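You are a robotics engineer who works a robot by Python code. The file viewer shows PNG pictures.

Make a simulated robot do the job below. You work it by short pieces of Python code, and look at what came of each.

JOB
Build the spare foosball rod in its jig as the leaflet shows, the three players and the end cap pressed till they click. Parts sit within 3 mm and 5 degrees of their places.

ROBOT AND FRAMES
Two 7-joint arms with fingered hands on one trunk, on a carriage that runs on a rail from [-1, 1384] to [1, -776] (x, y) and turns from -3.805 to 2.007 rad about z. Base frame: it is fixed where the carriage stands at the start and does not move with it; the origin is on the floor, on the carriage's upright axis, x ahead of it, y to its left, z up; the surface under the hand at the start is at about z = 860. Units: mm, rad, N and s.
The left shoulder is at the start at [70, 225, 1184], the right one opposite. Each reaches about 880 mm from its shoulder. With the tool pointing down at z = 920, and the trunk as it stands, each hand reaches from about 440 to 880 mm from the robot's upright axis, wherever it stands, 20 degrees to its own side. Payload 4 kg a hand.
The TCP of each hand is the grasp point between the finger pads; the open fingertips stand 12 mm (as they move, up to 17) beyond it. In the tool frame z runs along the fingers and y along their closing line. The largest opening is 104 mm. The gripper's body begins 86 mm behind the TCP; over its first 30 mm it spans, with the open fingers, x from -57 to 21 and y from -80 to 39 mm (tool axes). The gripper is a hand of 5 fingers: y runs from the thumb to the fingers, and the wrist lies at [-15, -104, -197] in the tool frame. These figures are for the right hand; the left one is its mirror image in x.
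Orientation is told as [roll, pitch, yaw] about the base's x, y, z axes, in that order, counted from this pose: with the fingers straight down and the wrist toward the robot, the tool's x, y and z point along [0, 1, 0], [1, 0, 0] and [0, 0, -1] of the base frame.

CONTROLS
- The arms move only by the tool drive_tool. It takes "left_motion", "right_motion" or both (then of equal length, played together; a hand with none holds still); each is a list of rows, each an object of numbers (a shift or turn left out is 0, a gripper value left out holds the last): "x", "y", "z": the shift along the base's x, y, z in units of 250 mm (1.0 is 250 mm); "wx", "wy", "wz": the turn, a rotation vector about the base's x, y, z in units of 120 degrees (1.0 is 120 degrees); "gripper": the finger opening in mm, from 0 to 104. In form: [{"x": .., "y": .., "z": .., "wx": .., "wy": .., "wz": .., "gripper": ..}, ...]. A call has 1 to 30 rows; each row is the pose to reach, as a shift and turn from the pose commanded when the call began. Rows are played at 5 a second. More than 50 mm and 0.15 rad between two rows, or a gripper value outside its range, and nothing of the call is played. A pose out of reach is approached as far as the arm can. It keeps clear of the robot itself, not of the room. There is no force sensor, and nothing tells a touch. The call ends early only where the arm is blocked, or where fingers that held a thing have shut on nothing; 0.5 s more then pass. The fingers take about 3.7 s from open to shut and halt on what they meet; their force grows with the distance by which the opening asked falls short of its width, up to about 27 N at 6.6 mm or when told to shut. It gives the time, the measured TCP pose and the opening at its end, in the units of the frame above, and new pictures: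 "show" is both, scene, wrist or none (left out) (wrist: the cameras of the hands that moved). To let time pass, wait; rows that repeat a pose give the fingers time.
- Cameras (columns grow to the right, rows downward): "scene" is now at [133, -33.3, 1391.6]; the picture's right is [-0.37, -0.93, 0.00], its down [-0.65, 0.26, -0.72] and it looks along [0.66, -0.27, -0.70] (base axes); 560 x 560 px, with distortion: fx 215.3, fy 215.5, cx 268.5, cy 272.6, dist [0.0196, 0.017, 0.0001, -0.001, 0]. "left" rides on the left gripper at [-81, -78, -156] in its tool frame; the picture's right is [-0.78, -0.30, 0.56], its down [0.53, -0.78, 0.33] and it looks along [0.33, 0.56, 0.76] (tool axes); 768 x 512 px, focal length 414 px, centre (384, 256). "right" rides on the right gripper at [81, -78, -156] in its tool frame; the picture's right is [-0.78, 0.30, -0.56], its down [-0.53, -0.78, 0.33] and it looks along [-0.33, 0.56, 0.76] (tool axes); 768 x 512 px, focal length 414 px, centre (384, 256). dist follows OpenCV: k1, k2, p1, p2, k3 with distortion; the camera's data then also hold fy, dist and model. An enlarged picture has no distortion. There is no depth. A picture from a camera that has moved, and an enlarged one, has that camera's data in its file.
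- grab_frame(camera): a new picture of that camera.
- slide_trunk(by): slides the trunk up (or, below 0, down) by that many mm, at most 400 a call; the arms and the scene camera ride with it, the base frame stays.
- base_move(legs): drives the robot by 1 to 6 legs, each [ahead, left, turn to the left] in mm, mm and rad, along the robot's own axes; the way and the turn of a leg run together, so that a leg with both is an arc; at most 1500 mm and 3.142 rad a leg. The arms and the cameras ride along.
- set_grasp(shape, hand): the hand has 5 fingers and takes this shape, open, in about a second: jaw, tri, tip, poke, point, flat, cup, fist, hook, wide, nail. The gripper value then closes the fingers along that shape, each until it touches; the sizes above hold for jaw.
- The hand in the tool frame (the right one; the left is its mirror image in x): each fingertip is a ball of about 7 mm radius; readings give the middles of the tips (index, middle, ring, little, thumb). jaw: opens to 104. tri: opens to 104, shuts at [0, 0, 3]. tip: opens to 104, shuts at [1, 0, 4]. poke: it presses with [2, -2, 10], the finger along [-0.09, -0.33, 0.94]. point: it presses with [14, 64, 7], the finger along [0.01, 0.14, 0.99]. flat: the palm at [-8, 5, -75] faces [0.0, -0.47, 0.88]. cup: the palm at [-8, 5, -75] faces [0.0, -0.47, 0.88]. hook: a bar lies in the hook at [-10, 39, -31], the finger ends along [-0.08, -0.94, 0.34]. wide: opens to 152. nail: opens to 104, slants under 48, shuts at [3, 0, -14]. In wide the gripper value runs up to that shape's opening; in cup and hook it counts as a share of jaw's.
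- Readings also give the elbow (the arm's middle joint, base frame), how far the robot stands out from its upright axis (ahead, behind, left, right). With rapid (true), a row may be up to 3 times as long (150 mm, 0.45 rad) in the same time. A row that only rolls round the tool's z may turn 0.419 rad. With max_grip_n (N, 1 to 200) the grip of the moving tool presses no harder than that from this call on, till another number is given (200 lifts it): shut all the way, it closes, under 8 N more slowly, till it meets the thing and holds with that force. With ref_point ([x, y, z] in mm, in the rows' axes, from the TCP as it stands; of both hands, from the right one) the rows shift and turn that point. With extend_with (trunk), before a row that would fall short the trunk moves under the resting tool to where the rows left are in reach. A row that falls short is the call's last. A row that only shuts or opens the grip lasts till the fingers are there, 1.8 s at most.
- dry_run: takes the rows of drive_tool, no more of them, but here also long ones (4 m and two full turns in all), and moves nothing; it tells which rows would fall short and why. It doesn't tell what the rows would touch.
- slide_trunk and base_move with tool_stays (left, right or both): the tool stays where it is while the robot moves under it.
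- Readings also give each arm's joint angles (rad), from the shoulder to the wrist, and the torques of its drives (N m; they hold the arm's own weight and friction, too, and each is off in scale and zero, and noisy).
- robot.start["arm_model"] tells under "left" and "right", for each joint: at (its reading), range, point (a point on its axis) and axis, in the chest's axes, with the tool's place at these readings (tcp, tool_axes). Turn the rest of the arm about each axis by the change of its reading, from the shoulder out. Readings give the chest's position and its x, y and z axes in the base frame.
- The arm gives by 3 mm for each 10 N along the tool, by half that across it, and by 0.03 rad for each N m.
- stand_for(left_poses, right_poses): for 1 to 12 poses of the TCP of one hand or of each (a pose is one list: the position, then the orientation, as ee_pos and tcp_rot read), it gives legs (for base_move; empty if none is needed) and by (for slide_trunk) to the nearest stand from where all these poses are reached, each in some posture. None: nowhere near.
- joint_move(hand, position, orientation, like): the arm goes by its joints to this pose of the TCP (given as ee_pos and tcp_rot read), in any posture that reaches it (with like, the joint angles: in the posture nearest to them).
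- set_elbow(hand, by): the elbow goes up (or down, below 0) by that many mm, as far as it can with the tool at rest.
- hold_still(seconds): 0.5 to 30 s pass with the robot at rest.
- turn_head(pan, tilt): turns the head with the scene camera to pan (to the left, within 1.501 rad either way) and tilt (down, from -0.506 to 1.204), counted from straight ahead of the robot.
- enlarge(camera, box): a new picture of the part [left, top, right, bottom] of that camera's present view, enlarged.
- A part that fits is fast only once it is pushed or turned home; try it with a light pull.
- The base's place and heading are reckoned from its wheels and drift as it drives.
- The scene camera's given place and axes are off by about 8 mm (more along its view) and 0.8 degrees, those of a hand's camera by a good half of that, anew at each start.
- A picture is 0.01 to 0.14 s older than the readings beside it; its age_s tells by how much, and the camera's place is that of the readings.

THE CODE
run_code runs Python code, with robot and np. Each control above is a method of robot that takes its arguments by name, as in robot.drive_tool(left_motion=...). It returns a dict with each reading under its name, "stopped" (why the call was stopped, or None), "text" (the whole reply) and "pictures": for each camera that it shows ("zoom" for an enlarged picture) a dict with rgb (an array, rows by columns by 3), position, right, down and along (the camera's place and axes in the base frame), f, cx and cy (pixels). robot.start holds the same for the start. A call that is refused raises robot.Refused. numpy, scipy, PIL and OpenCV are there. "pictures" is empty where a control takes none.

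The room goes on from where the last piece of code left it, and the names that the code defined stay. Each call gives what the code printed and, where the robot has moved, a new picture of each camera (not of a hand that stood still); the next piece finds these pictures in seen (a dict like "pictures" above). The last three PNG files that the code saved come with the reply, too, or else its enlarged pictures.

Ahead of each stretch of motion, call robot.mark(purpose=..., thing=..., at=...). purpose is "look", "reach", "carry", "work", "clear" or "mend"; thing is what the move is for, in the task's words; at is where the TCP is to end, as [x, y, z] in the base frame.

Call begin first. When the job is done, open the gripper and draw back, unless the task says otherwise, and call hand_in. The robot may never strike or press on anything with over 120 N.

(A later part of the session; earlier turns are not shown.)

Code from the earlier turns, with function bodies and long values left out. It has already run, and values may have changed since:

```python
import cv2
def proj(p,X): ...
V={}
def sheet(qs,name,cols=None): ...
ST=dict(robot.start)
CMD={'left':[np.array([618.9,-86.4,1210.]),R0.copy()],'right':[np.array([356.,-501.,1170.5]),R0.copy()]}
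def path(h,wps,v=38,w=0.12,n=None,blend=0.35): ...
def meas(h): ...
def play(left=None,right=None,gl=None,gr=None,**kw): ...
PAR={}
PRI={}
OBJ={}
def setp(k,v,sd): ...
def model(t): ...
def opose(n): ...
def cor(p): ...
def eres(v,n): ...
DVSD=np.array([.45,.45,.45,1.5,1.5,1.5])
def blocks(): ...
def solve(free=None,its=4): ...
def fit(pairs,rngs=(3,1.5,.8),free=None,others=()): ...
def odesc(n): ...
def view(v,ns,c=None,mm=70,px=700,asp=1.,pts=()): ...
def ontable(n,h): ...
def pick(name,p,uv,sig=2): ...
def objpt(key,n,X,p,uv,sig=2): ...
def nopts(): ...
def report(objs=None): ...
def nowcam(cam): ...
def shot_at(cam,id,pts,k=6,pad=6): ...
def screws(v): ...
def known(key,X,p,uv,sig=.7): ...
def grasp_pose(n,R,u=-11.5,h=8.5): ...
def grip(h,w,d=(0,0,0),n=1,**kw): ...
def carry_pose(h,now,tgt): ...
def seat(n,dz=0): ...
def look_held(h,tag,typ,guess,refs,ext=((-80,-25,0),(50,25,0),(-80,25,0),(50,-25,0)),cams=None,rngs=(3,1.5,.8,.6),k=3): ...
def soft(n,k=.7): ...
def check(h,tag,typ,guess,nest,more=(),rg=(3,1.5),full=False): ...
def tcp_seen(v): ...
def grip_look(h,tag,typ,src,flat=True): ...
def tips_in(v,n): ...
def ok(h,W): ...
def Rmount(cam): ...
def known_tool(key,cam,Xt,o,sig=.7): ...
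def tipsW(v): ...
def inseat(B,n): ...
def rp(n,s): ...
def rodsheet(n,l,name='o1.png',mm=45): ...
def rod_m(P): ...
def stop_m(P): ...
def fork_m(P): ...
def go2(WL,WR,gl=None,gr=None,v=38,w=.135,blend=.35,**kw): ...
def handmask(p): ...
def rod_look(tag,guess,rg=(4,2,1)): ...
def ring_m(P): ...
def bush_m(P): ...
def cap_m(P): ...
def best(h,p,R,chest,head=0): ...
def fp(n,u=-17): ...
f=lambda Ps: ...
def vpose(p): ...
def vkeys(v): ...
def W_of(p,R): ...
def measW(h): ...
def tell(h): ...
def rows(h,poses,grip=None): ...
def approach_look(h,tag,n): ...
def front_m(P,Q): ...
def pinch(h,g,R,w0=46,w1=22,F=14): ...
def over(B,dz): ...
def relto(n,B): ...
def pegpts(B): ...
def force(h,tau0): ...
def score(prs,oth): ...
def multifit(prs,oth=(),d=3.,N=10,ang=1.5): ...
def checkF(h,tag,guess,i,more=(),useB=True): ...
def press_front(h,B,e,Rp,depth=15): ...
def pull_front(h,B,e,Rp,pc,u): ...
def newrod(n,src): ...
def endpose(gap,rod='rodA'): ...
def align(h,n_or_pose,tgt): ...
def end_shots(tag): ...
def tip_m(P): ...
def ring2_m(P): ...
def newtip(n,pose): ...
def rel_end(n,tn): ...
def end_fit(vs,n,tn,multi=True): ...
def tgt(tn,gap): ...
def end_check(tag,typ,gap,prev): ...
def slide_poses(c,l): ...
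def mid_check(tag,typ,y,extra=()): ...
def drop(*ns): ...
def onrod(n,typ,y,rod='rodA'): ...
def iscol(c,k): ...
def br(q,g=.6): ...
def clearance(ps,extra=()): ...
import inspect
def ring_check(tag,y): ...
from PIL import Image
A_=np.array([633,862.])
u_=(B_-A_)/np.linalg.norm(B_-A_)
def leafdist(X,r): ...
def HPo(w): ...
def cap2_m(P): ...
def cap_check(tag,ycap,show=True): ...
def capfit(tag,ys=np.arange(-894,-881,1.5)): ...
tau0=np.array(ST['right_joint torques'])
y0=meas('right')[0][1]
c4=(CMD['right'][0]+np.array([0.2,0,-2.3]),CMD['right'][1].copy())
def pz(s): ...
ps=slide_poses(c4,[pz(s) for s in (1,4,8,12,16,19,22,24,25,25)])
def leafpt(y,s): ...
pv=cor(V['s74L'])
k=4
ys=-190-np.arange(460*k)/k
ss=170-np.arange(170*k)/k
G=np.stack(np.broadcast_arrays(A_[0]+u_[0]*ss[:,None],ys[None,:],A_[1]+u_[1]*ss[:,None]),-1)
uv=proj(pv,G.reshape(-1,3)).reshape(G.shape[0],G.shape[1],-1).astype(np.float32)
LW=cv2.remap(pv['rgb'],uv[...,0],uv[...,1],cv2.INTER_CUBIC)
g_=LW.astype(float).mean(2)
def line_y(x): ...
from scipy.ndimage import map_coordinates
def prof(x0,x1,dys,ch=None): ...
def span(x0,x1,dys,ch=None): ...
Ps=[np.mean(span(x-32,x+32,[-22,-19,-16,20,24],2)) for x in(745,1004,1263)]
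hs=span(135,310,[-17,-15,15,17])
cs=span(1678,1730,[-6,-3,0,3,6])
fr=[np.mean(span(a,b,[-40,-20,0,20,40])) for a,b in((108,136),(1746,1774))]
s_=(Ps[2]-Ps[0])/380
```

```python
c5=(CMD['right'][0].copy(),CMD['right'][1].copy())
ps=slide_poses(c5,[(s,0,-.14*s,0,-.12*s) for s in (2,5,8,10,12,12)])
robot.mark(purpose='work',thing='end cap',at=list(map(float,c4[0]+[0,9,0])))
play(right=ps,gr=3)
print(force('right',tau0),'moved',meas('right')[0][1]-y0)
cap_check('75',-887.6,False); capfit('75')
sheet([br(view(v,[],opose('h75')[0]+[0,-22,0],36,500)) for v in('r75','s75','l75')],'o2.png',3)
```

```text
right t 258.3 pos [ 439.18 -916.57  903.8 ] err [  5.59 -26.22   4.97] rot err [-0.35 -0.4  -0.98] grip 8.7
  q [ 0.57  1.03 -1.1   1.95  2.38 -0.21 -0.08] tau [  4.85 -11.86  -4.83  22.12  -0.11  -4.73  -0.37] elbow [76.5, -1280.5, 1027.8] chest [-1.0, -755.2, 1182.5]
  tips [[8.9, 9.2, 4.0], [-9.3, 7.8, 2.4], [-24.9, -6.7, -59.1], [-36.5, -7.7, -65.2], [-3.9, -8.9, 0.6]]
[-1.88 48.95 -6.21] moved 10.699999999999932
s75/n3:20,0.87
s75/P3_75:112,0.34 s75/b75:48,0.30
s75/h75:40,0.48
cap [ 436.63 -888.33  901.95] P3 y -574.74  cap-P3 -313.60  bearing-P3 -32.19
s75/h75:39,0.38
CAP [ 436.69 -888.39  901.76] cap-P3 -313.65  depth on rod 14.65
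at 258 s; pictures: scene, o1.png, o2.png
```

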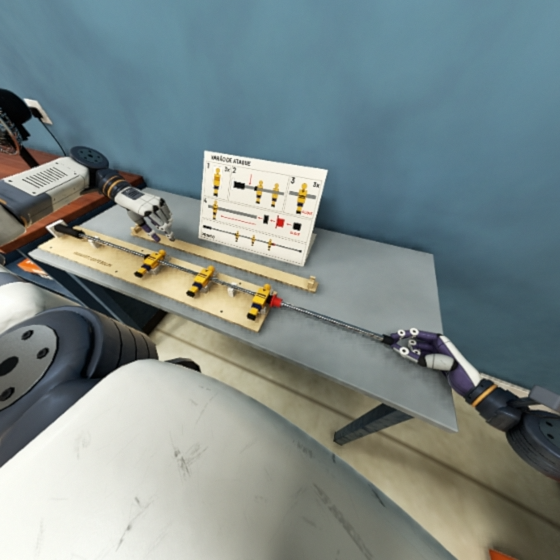

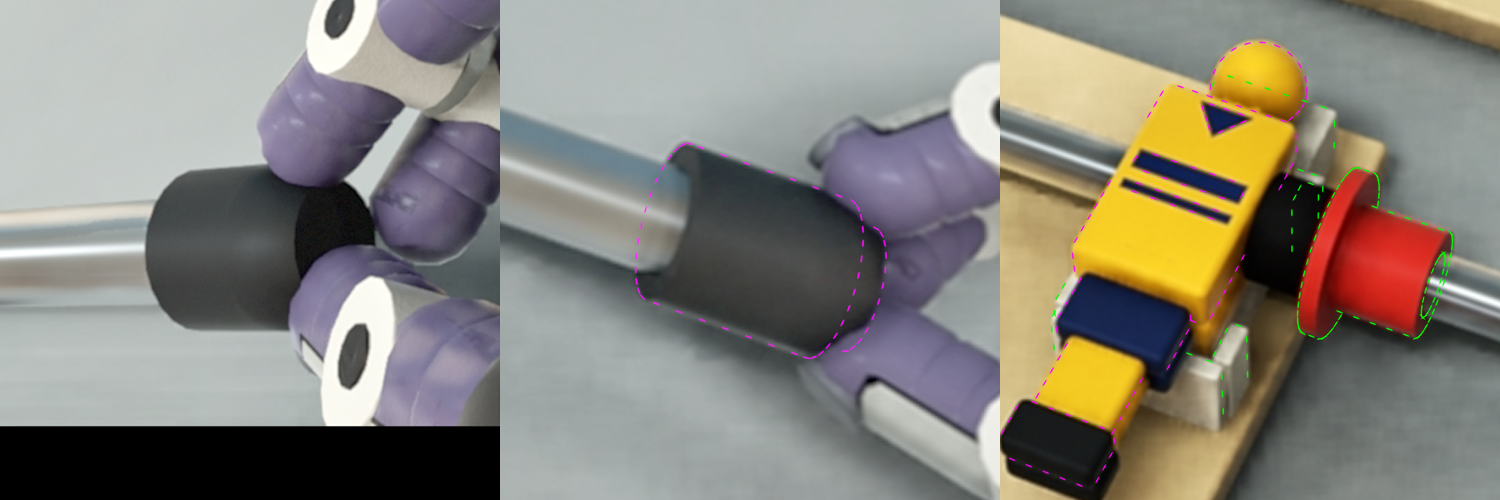

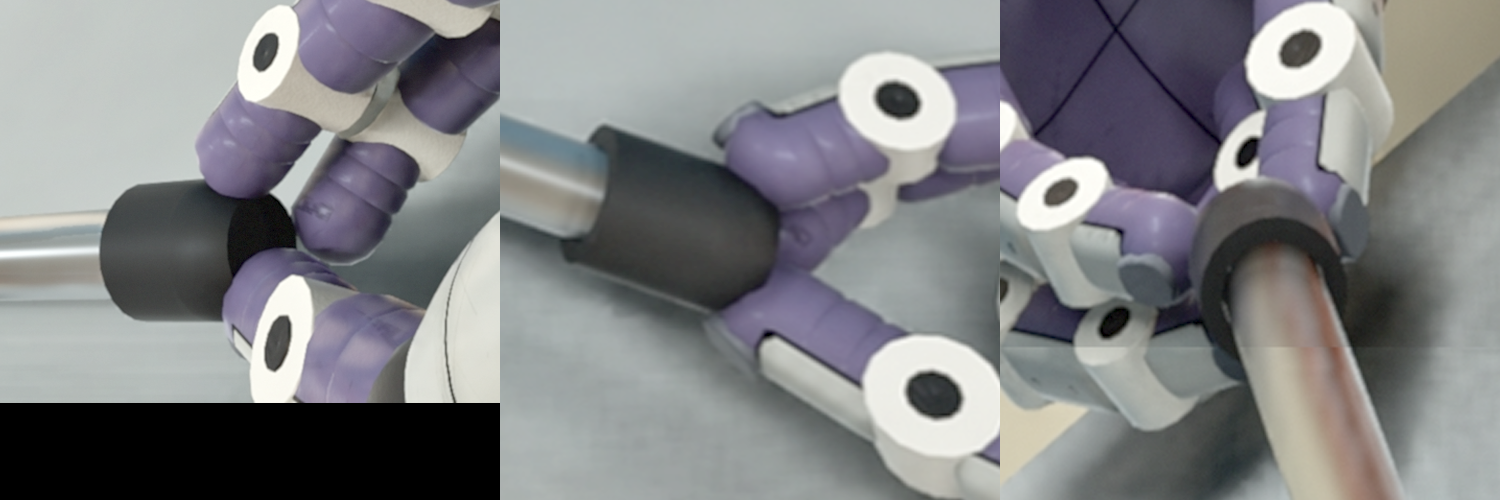

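```python
robot.mark(purpose='work',thing='end cap',at=list(map(float,c4[0]+[0,24,0])))
ps=path('right',[slide_poses(c4,[(3,0)])[0]],v=9); n=len(ps)
pg=slide_poses(c4,[(9,0),(17,0),(23,0),(25,0)])
play(right=ps+[ps[-1]]+pg+[pg[-1]],gr=[3]*n+[27]*5+[9],max_grip_n=5)
tau0=np.array(ST['right_joint torques']); y0=meas('right')[0][1]
cap_check('76',-888.4,False); capfit('76')
sheet([br(view(v,[],opose('h76')[0]+[0,-12,0],36,500)) for v in('r76','s76','l76')],'o2.png',3)
```

```text
right t 263.0 pos [ 435.87 -901.67  902.1 ] err [0.6  0.67 0.04] rot err [ 0.05 -0.17  0.16] grip 16.2
  q [ 0.55  1.01 -1.09  1.95  2.36 -0.22 -0.07] tau [ 7.79  7.25  8.94  5.79  0.05  0.17 -0.2 ] elbow [80.5, -1276.5, 1021.8] chest [1.0, -749.7, 1183.2]
  tips [[8.6, 15.8, 4.1], [-8.6, 13.9, 5.3], [-24.3, -6.9, -60.3], [-35.6, -8.5, -66.6], [0.6, -16.5, 2.7]]
s76/n3:20,0.94
s76/P3_76:111,0.31 s76/b76:51,0.32
s76/h76:34,0.31
cap [ 436.03 -888.53  901.78] P3 y -574.70  cap-P3 -313.83  bearing-P3 -32.07
s76/h76:34,0.31
CAP [ 436.09 -888.56  901.69] cap-P3 -313.86  depth on rod 14.44
at 263 s; pictures: scene, right, left, o1.png, o2.png
```

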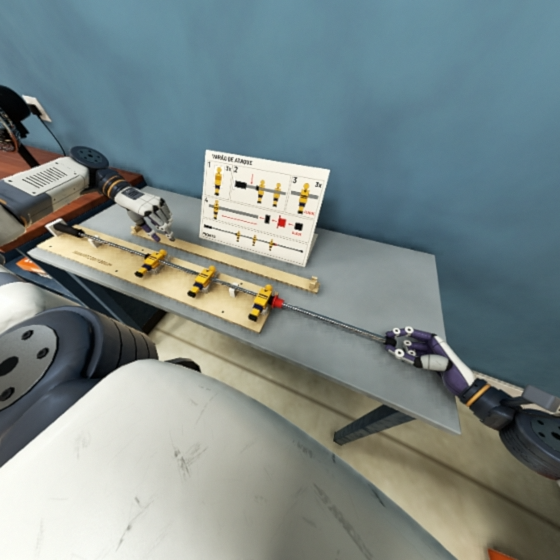

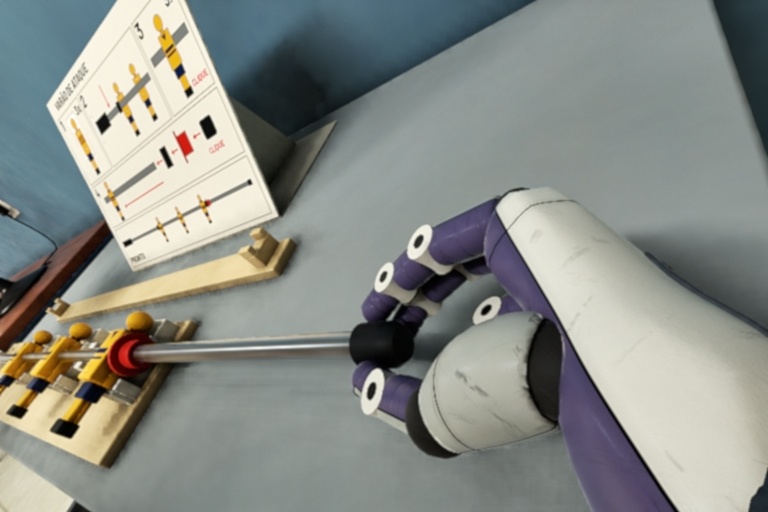

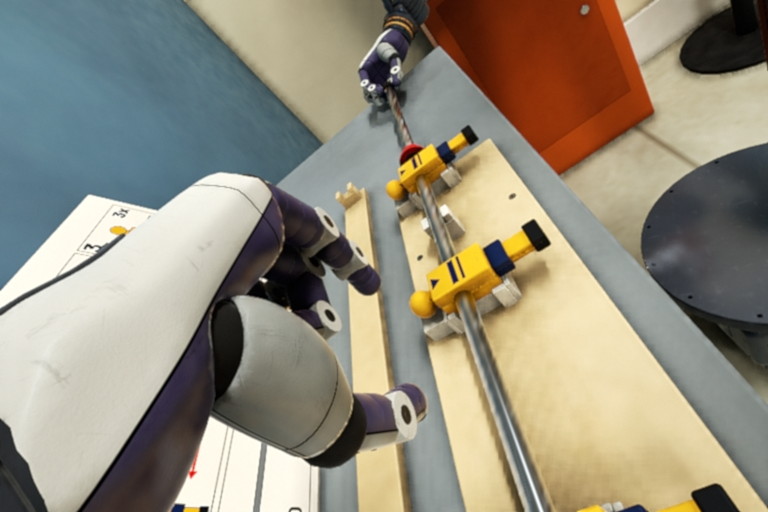

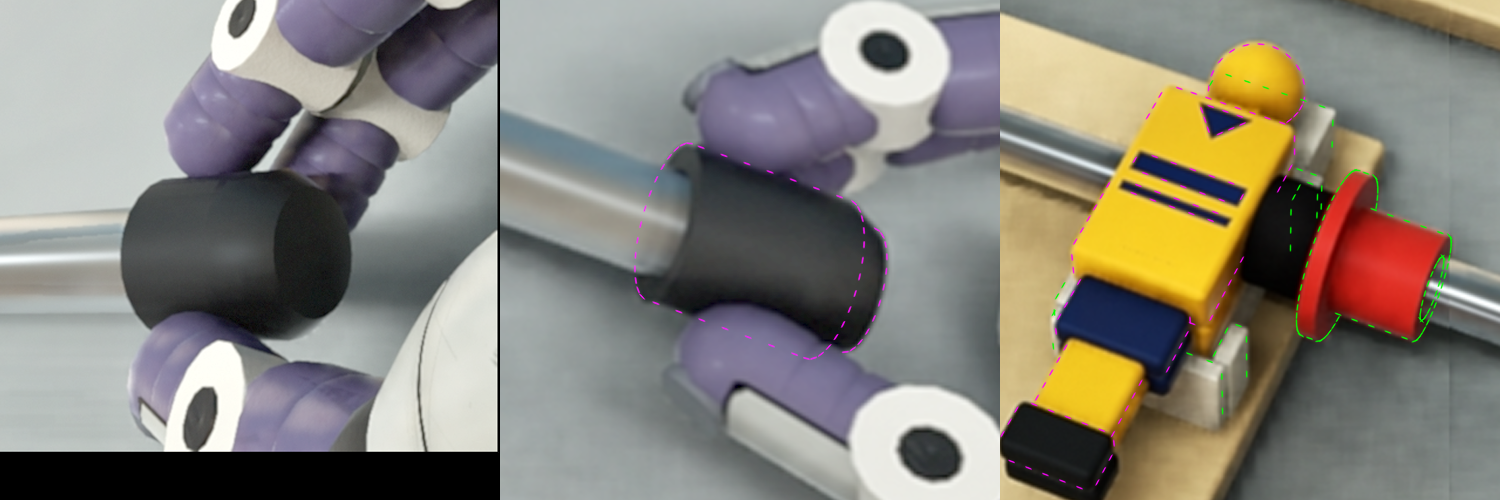

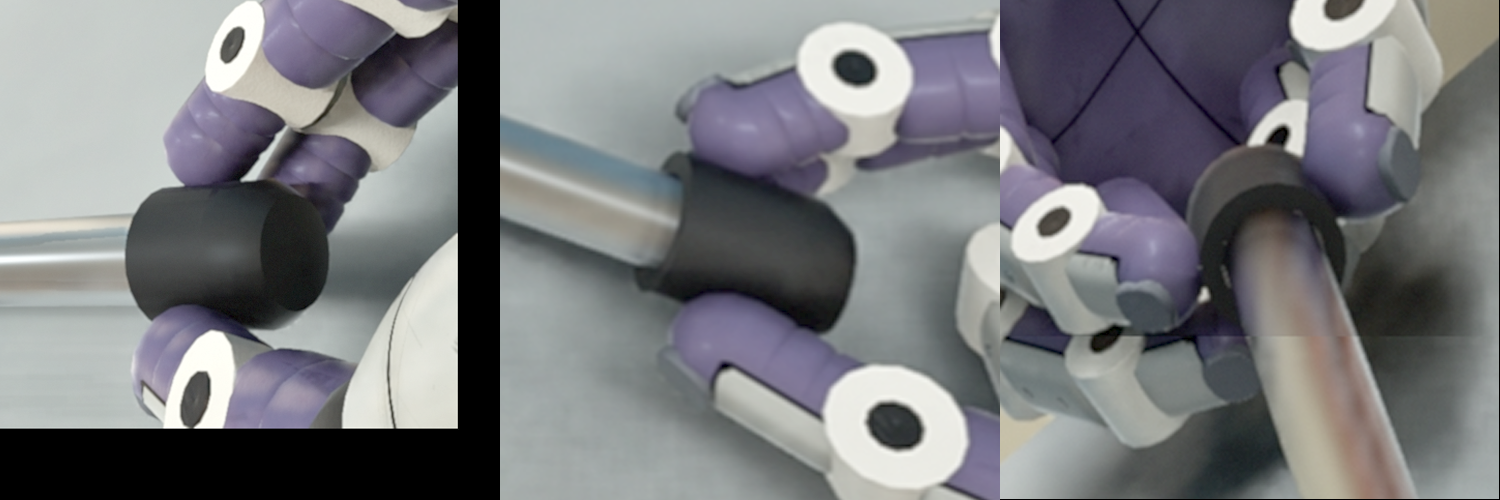

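```python
c6=(CMD['right'][0].copy(),CMD['right'][1].copy())
ps=slide_poses(c6,[(-s,0) for s in (1,2.5,4,5.5,6.5)])
robot.mark(purpose='work',thing='end cap',at=list(map(float,ps[-1][0])))
play(right=ps,gr=9)
print(force('right',tau0),'moved',meas('right')[0][1]-y0)
cap_check('77',-889.4,False); capfit('77',np.arange(-897,-885,1.5))
```

```text
right t 264.3 pos [ 436.18 -906.67  902.8 ] err [0.9  2.18 0.74] rot err [ 0.11 -0.06  0.28] grip 16.4
  q [ 0.53  1.01 -1.07  1.94  2.37 -0.24 -0.08] tau [ 7.78  9.8  10.28  4.34  0.13  0.43 -0.22] elbow [75.4, -1278.7, 1019.3] chest [1.0, -748.3, 1182.6]
  tips [[8.7, 14.8, 4.3], [-7.6, 14.3, 3.6], [-24.3, -6.1, -63.5], [-36.3, -6.3, -69.0], [0.9, -16.3, 2.9]]
[-1.57 -6.25  1.13] moved -5.0
s77/n3:22,0.60
s77/P3_77:111,0.37 s77/b77:47,0.29
s77/h77:32,0.27
cap [ 436.42 -891.21  902.04] P3 y -575.14  cap-P3 -316.07  bearing-P3 -34.40
s77/h77:32,0.26
CAP [ 436.64 -891.33  901.72] cap-P3 -316.19  depth on rod 12.11
at 264 s; pictures: scene, right, o1.png
```

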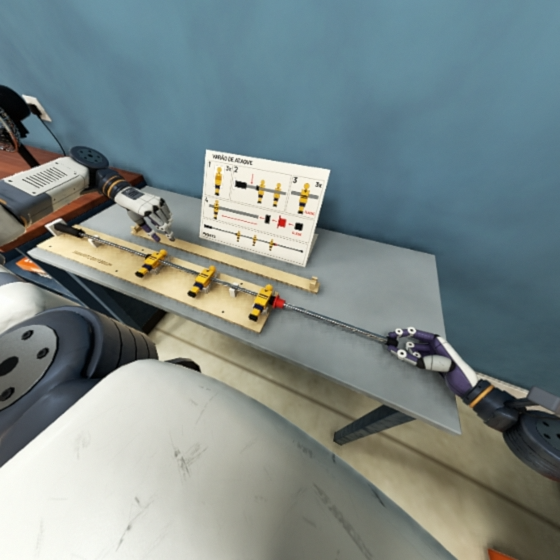

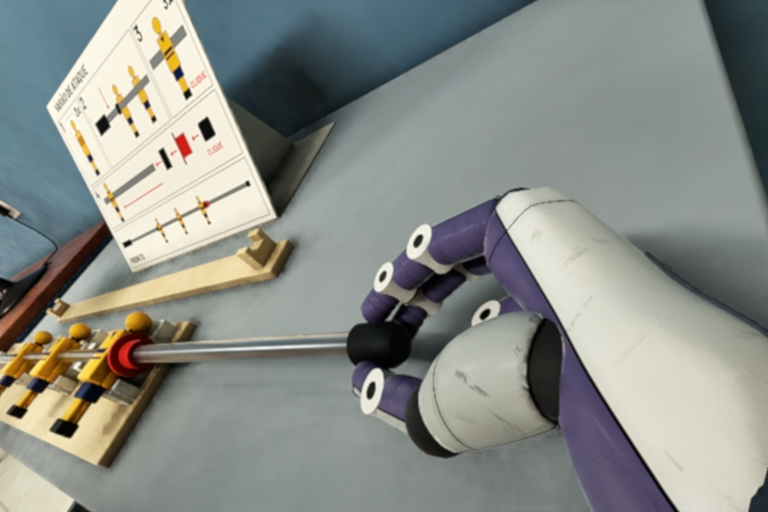

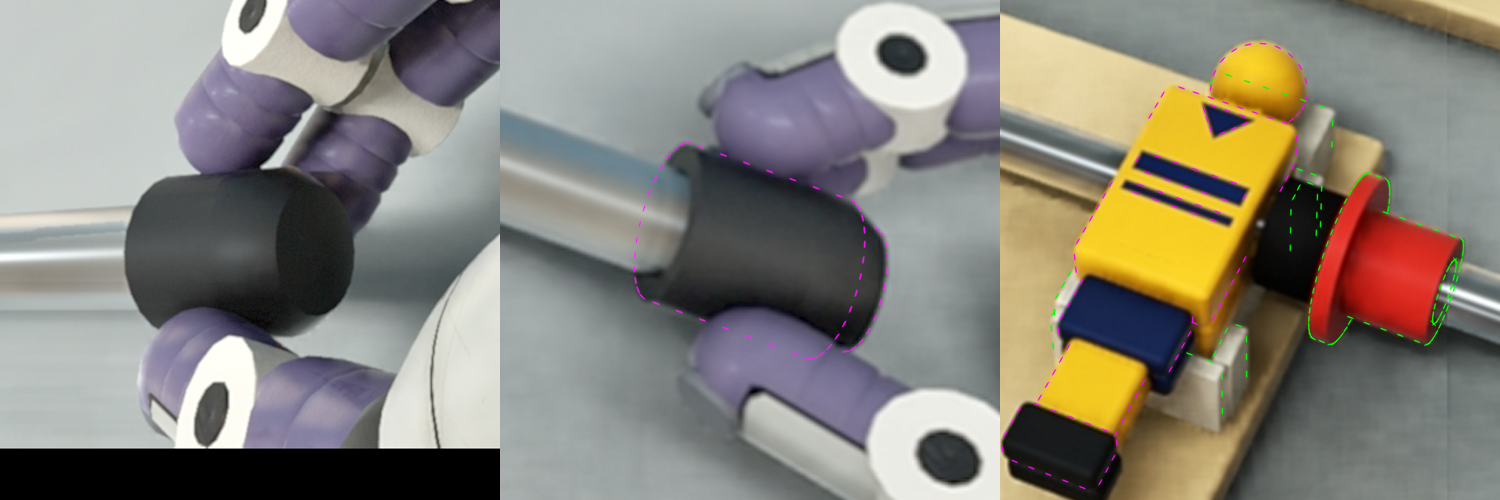

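```python
shot_at('scene','s77P',[(400,260,900),(480,260,900),(350,-260,870),(490,-260,920)]); setp(('dv','s77P'),PAR['dv','s77'].copy(),DVSD)
print(PAR['sh','rod']); odesc('rodA'); odesc('stop'); odesc('k1'); odesc('k2'); odesc('P1')
ims=[]
for v in('s74P','s77P'):
    rn='rod'+v; newrod(rn,'rodA'); PRI['ob',rn][1][:]=[.5,5,.2,.03,.01,.05]; oth=['P1','B1',rn,'stop','k1','n1']
    fit([(v,m) for m in('stop','k1','n1')],(2,1.2,.8),[('dv',v)],others=oth)
    fit([(v,m) for m in('stop','k1','n1',rn)],(3,2,1.2,.8),[('dv',v),('ob',rn)],others=oth); odesc(rn)
    ims+=[br(view(v,['P1','n1',rn],np.array([430,-180,900.]),50,600,asp=.7)),br(view(v,[rn,'stop','k1'],np.array([436,180,900.]),80,600,asp=.7))]
for tag in('68','69','70','71'):
    v='s'+tag; n='bb'+tag; onrod(n,'bush',-607.3); oth=['P3','B3','rodA',n,'R65']
    fit([(v,'P3'),(v,'n3')],(1.2,.8),[('dv',v)],others=oth); fit([(v,n)],(2,1.2,.8),[('ob',n)],others=oth); odesc(n)
sheet(ims,'o1.png',2)
```

```text
[ 109.64   15.15    6.96  404.91  420.94   12.42 1144.58]
rodA [434.26 242.33 902.21] rpy [89.98  0.    0.07] +- [0.24 0.3  0.17 0.02 0.01 0.02]
stop [435.42 244.33 871.61] rpy [ 0.    0.   -0.05] +- [0.2  0.21 0.13 0.   0.   0.11]
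k1 [435.23  75.17 871.58] rpy [-0.   -0.   -0.06] +- [0.16 0.16 0.13 0.   0.   0.14]
k2 [ 435.01 -480.02  871.6 ] rpy [0.   0.   0.12] +- [0.09 0.13 0.13 0.   0.   0.14]
P1 [ 435.61 -194.54  902.4 ] rpy [-0.1  -0.01  0.24] +- [0.25 0.37 0.29 0.37 0.2  0.22]
s74P/stop:24,0.09 s74P/k1:15,0.13 s74P/n1:15,0.14
s74P/stop:24,0.11 s74P/k1:14,0.08 s74P/n1:15,0.15 s74P/rods74P:106,0.19
rods74P [434.04 243.18 902.23] rpy [89.99  0.    0.08] +- [0.18 0.4  0.18 0.03 0.01 0.03]
s77P/stop:24,0.11 s77P/k1:16,0.15 s77P/n1:15,0.29
s77P/stop:24,0.15 s77P/k1:15,0.16 s77P/n1:15,0.28 s77P/rods77P:106,0.20
rods77P [433.98 240.69 902.19] rpy [89.99  0.    0.08] +- [0.17 0.4  0.19 0.03 0.01 0.03]
s68/P3:111,0.29 s68/n3:21,0.95
s68/bb68:44,0.29
bb68 [ 435.01 -607.2   901.95] rpy [89.74  0.    0.1 ] +- [0.13 0.09 0.18 0.23 0.01 0.25]
s69/P3:111,0.29 s69/n3:20,1.05
s69/bb69:45,0.31
bb69 [ 434.99 -607.19  901.94] rpy [89.76  0.    0.11] +- [0.13 0.09 0.18 0.23 0.01 0.25]
s70/P3:110,0.27 s70/n3:20,1.04
s70/bb70:47,0.34
bb70 [ 435.14 -607.22  902.02] rpy [89.74  0.    0.18] +- [0.13 0.09 0.17 0.23 0.01 0.25]
s71/P3:111,0.34 s71/n3:21,0.85
s71/bb71:48,0.28
bb71 [ 435.27 -606.87  902.11] rpy [89.86  0.   -0.  ] +- [0.13 0.09 0.17 0.22 0.01 0.24]
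at 264 s; pictures: o1.png
```

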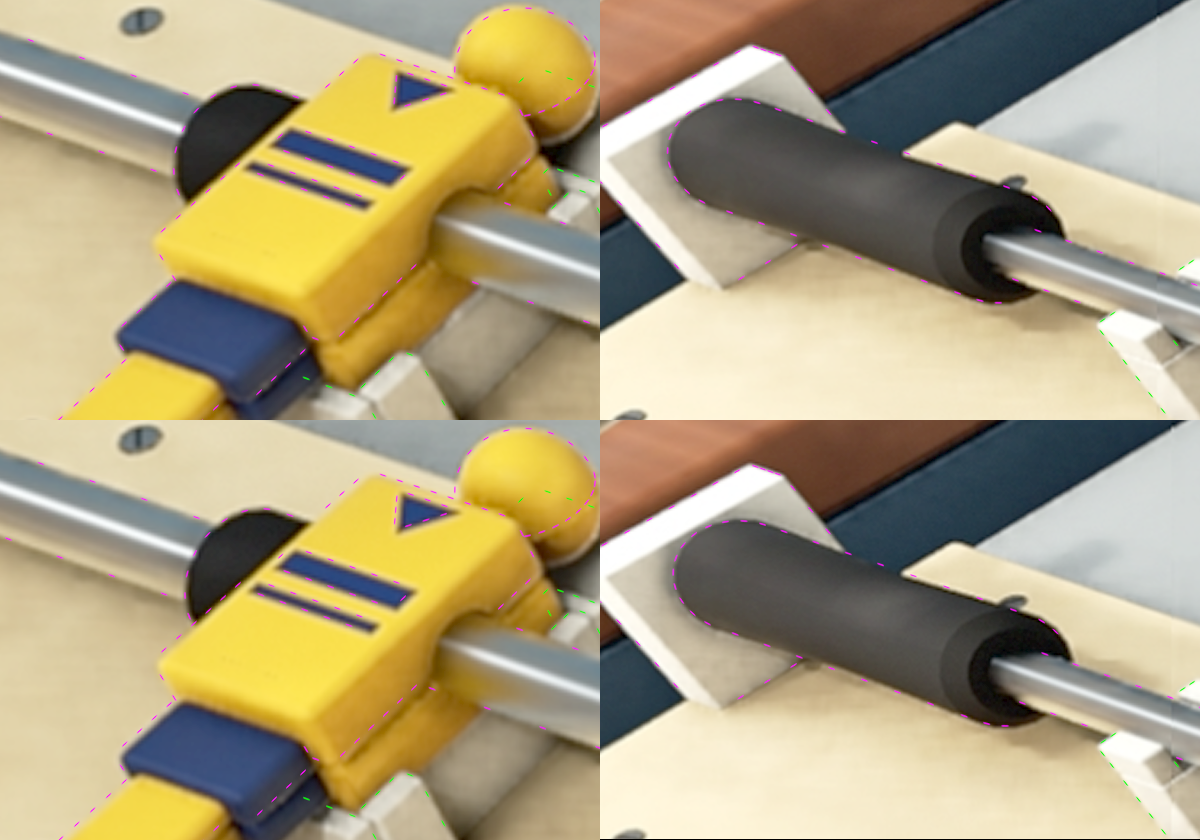

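```python
for n in ['h30','h31','h32','h33','h34','P1','h38','h39','h40','h41','P2','h45','h46','h47','h48','P3']: odesc(n)
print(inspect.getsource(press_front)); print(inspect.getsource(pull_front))
import linecache
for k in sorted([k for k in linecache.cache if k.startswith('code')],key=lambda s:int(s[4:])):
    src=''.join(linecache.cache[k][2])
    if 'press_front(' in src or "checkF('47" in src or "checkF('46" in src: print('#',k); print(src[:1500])
```

```text
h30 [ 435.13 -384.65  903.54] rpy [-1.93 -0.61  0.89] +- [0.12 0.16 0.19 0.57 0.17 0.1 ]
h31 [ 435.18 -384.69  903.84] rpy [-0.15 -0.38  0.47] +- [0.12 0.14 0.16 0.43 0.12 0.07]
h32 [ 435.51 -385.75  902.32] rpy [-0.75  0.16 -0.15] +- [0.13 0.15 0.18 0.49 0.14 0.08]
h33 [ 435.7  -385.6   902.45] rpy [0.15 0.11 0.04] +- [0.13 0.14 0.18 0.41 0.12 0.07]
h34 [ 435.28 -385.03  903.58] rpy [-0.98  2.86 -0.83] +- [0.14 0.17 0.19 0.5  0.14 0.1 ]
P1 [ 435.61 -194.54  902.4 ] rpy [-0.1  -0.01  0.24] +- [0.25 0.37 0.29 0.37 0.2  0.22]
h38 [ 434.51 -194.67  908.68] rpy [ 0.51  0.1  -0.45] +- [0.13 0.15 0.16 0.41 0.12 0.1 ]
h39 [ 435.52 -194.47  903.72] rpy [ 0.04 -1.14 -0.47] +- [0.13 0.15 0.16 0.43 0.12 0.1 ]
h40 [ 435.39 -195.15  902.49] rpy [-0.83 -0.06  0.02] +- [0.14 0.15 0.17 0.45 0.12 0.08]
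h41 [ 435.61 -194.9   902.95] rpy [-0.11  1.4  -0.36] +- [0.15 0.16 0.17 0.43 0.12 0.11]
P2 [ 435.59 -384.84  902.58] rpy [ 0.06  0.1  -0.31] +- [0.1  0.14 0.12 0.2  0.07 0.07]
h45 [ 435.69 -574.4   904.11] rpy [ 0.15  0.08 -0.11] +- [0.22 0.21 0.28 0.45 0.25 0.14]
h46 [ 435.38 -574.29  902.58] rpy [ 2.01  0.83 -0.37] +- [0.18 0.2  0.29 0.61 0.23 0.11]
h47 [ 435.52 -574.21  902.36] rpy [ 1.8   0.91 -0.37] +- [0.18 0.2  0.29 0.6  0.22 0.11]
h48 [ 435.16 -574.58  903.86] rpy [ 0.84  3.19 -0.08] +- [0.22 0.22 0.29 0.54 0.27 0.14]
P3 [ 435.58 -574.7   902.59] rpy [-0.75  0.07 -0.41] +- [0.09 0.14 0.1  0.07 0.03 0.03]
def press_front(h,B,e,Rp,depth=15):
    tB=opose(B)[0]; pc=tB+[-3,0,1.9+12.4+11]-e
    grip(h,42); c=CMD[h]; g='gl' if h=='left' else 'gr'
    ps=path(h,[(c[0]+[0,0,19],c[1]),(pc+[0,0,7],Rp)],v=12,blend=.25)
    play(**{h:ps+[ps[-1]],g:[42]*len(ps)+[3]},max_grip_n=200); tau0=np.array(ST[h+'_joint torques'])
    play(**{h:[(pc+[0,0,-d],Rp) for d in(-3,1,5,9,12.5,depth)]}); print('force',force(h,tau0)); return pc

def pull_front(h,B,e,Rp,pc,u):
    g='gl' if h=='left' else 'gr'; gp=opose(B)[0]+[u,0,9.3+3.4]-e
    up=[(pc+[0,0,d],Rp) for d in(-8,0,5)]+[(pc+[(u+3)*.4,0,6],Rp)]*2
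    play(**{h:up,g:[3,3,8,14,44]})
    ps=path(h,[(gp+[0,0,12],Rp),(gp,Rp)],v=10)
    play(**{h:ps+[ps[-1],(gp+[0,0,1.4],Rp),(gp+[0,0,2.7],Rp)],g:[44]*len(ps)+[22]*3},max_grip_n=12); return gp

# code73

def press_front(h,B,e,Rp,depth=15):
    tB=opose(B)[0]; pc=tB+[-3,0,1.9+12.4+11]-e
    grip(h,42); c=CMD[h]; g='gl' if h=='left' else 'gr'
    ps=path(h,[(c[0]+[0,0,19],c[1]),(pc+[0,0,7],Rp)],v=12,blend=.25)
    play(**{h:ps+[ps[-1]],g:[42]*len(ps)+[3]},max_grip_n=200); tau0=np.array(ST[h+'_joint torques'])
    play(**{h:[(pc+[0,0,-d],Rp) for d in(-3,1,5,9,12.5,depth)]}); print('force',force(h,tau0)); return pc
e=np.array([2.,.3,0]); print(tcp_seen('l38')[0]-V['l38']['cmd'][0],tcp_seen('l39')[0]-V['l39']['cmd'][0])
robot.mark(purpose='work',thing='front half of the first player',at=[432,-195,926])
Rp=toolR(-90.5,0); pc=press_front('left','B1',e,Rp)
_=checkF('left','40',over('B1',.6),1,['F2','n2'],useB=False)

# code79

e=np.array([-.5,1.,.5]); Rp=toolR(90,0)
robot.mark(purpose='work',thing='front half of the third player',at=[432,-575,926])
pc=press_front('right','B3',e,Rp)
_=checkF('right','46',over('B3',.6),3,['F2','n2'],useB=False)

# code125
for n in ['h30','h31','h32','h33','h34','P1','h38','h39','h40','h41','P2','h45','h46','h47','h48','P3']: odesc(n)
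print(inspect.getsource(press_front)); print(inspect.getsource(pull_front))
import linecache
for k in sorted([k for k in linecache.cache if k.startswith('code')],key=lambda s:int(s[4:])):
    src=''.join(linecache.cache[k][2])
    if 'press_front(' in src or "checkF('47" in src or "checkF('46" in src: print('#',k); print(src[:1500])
at 264 s; pictures: none, as the robot has not moved
```

```python
cand=[k for k,p in V.items() if p['cam']=='scene' and p.get('stand')==1]; print(cand)
for v in cand:
    pv=cor(V[v]); uv=proj(pv,np.array([[435,244,902.],[435,130,902.]])); h_,w_=pv['rgb'].shape[:2]
    if (uv[:,0]>0).all() and (uv[:,1]>0).all() and (uv[:,0]<w_).all() and (uv[:,1]<h_).all():
        rn='rodq'+v; newrod(rn,'rodA'); PRI['ob',rn][1][:]=[.5,5,.2,.03,.01,.05]; oth=['P1','B1','P2','B2','P3','B3',rn,'stop','k1','n1']
        V[v+'q']=dict(V[v],id=v+'q'); m=np.zeros((h_,w_),np.uint8); m[:,:int(proj(pv,np.array([[435,-260,902.]]))[0,0])]=1; V[v+'q']['mask']=m; setp(('dv',v+'q'),PAR['dv',v].copy(),DVSD); v=v+'q'
        fit([(v,m) for m in('stop','k1','n1')],(2,1.2,.8),[('dv',v)],others=oth)
        fit([(v,m) for m in('stop','k1','n1',rn)],(3,2,1.2,.8),[('dv',v),('ob',rn)],others=oth); odesc(rn)
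for n in('t51','t52','t60','t61','t68','t69'): odesc(n)
```

```text
['s23', 's26', 's27', 's28', 's29', 's30', 's31', 's32', 's33', 's34', 's37', 's38', 's39', 's40', 's41', 's44', 's45', 's46', 's47', 's48', 's49', 's51', 's52', 's53', 's54', 's60', 's61', 's62', 's63', 's66', 's67', 's68', 's69', 's70', 's70b', 's71', 's72', 's73', 's74', 's74L', 's74P', 's75', 's76', 's77', 's77P']
s23q/stop:none s23q/k1:none s23q/n1:none
s23q/stop:none s23q/k1:none s23q/n1:none s23q/rodqs23:88,0.19
rodqs23 [434.24 241.95 902.21] rpy [89.99  0.    0.06] +- [0.47 1.07 0.2  0.03 0.01 0.04]
s49q/stop:none s49q/k1:none s49q/n1:none
s49q/stop:none s49q/k1:none s49q/n1:none s49q/rodqs49:101,0.26
rodqs49 [434.3  242.23 902.2 ] rpy [89.99  0.    0.08] +- [0.47 1.07 0.2  0.03 0.01 0.04]
s74Pq/stop:none s74Pq/k1:none s74Pq/n1:none
s74Pq/stop:none s74Pq/k1:none s74Pq/n1:none s74Pq/rodqs74P:10,0.10
rodqs74P [434.26 242.33 902.21] rpy [89.98  0.    0.07] +- [0.47 5.   0.2  0.03 0.01 0.05]
s77Pq/stop:none s77Pq/k1:none s77Pq/n1:none
s77Pq/stop:none s77Pq/k1:none s77Pq/n1:none s77Pq/rodqs77P:10,0.04
rodqs77P [434.25 242.33 902.21] rpy [89.99  0.    0.07] +- [0.47 5.   0.2  0.03 0.01 0.05]
t51 [ 435.94 -903.07  901.88] rpy [89.97  0.   -0.  ] +- [0.22 0.27 0.21 0.04 0.01 0.04]
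t52 [ 435.99 -902.92  901.41] rpy [89.97  0.   -0.04] +- [0.25 1.   0.27 0.05 0.01 0.04]
t60 [ 436.1  -903.01  901.7 ] rpy [89.96  0.   -0.01] +- [0.23 0.32 0.22 0.04 0.01 0.04]
t61 [ 436.04 -902.79  901.61] rpy [89.95  0.   -0.04] +- [0.23 0.32 0.22 0.04 0.01 0.04]
t68 [ 435.27 -902.92  901.8 ] rpy [89.94  0.   -0.06] +- [0.19 0.24 0.21 0.05 0.01 0.04]
t69 [ 435.3  -903.08  901.69] rpy [89.93  0.   -0.06] +- [0.19 0.25 0.21 0.05 0.01 0.04]
at 264 s; pictures: none, as the robot has not moved
```

```python
ims=[]
for v in ('s23q','s49q','s74Pq','s77Pq'):
    V[v]['mask']=1-V[v]['mask']; rn='rodq'+v[:-1]; oth=['P1','B1','P2','B2','P3','B3',rn,'stop','k1','n1']
    fit([(v,m) for m in('stop','k1','n1')],(2,1.2,.8),[('dv',v)],others=oth)
    fit([(v,m) for m in('stop','k1','n1',rn)],(3,2,1.2,.8),[('dv',v),('ob',rn)],others=oth); odesc(rn); print(V[v]['position'],V[v]['f'])
    ims+=[view(v,[],np.array([435,244,900.]),25,380),view(v,[],np.array([435,130,900.]),25,380),view(v,[],np.array([435,-168,900.]),25,380)]
sheet([ims[j*3+i] for i in range(3) for j in range(4)],'o1.png',4)
```

```text
s23q/stop:24,0.18 s23q/k1:14,0.11 s23q/n1:none
s23q/stop:24,0.19 s23q/k1:14,0.15 s23q/n1:none s23q/rodqs23:71,0.46
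rodqs23 [434.25 242.24 902.23] rpy [90.   -0.    0.03] +- [0.19 0.56 0.19 0.03 0.01 0.04]
[ 128.2 -725.5 1384.9] 1305.5500000000002
s49q/stop:24,0.10 s49q/k1:15,0.13 s49q/n1:15,0.15
s49q/stop:24,0.20 s49q/k1:15,0.11 s49q/n1:15,0.19 s49q/rodqs49:95,0.31
rodqs49 [434.36 242.48 902.23] rpy [89.99  0.    0.05] +- [0.18 0.4  0.19 0.03 0.01 0.03]
[ 128.  -725.7 1384.6] 1305.5500000000002
s74Pq/stop:24,0.12 s74Pq/k1:15,0.11 s74Pq/n1:15,0.12
s74Pq/stop:24,0.12 s74Pq/k1:15,0.10 s74Pq/n1:15,0.13 s74Pq/rodqs74P:95,0.21
rodqs74P [434.07 243.24 902.22] rpy [89.99  0.    0.07] +- [0.18 0.4  0.19 0.03 0.01 0.03]
[ 127.3 -730.3 1384.4] 1309.4
s77Pq/stop:24,0.14 s77Pq/k1:14,0.17 s77Pq/n1:15,0.24
s77Pq/stop:24,0.12 s77Pq/k1:16,0.13 s77Pq/n1:15,0.14 s77Pq/rodqs77P:97,0.25
rodqs77P [433.99 240.74 902.18] rpy [89.98  0.    0.07] +- [0.18 0.4  0.19 0.03 0.01 0.03]
[ 128.3 -724.7 1384.2] 1309.95
at 264 s; pictures: o1.png
```

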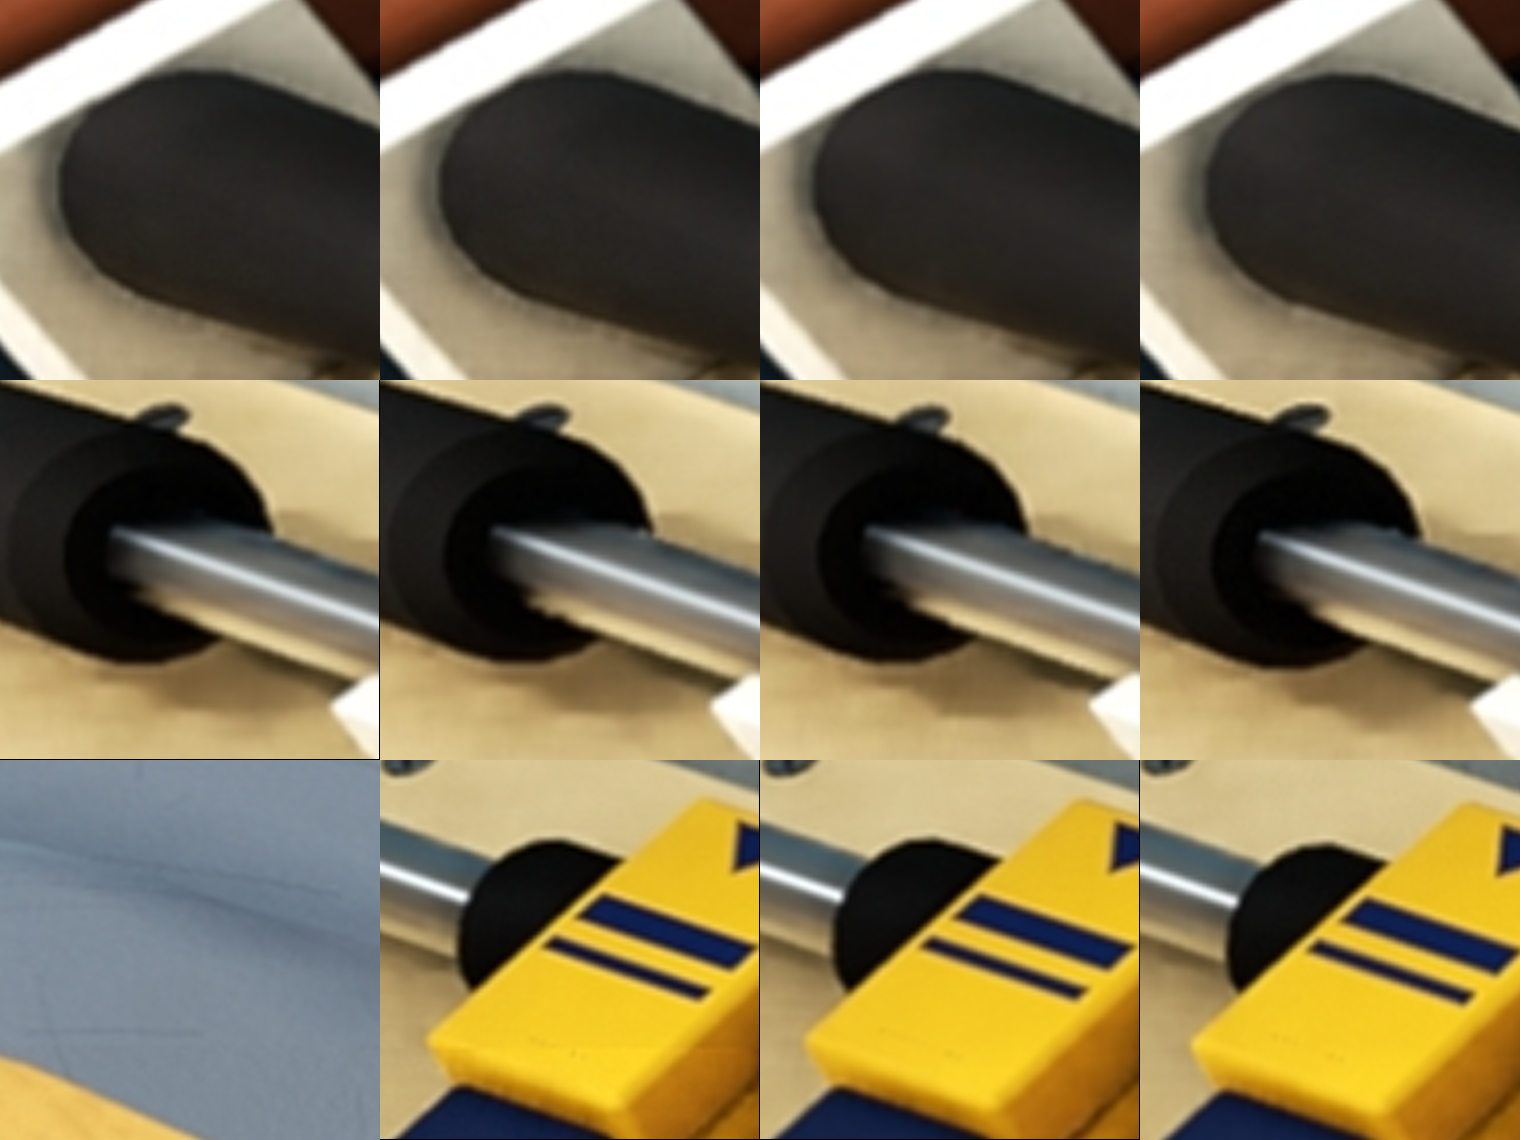

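```python
def hline(x,y):
    ys_=np.arange(y-7,y+7,.1); p=np.mean([map_coordinates(g_,[ys_,0*ys_+x+d],order=1) for d in range(-12,13,3)],0); w_=np.maximum((p.max()+p.min())/2-p,0); return (ys_*w_).sum()/w_.sum()
xs_=np.arange(160,1740,60.); L_=[np.polyfit(xs_,[hline(x,a+(x-120)*(b-a)/1640) for x in xs_],1) for a,b in((79,63),(396,378))]
xv=-(L_[1][1]-L_[0][1])/(L_[1][0]-L_[0][0]); U=lambda x: np.array(x)/(1-np.array(x)/xv)
s_=(U(Ps[2])-U(hs[0]+.55))/817.9; print('vanishing',xv,'players',np.diff(U(Ps))/s_,'cap mouth from P3',(U(cs[0]+.55)-U(Ps[2]))/s_)
ps=slide_poses(c6,[(s,0) for s in (-5,-2.5,0,2,3.5,4.5)])
robot.mark(purpose='work',thing='rod, by its end cap',at=list(map(float,c6[0])))
play(right=ps,gr=9,max_grip_n=14)
print(force('right',tau0),'moved',meas('right')[0][1]-y0)
cap_check('78',-888.6,False); capfit('78')
```

```text
vanishing 198007.68219695002 players [190.38 190.33] cap mouth from P3 313.5321856144863
right t 265.7 pos [ 436.07 -901.97  902.8 ] err [ 0.8  -4.13  0.75] rot err [ 0.17 -0.06 -0.18] grip 13.6
  q [ 0.56  1.01 -1.1   1.96  2.35 -0.21 -0.05] tau [ 7.61  3.25  8.15  8.87  0.14 -0.68 -0.23] elbow [80.0, -1280.3, 1019.4] chest [1.4, -750.0, 1183.5]
  tips [[8.6, 13.6, 3.8], [-8.5, 12.4, 3.7], [-25.2, -3.9, -65.3], [-37.0, -6.1, -69.6], [-0.4, -14.8, 2.8]]
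[0.34 8.55 0.8 ] moved -0.3000000000000682
s78/n3:20,0.85
s78/P3_78:109,0.33 s78/b78:46,0.27
s78/h78:32,0.20
cap [ 436.79 -888.5   902.16] P3 y -574.96  cap-P3 -313.55  bearing-P3 -32.14
s78/h78:32,0.24
CAP [ 437.11 -888.67  901.73] cap-P3 -313.71  depth on rod 14.59
at 266 s; pictures: scene, right, o1.png
```

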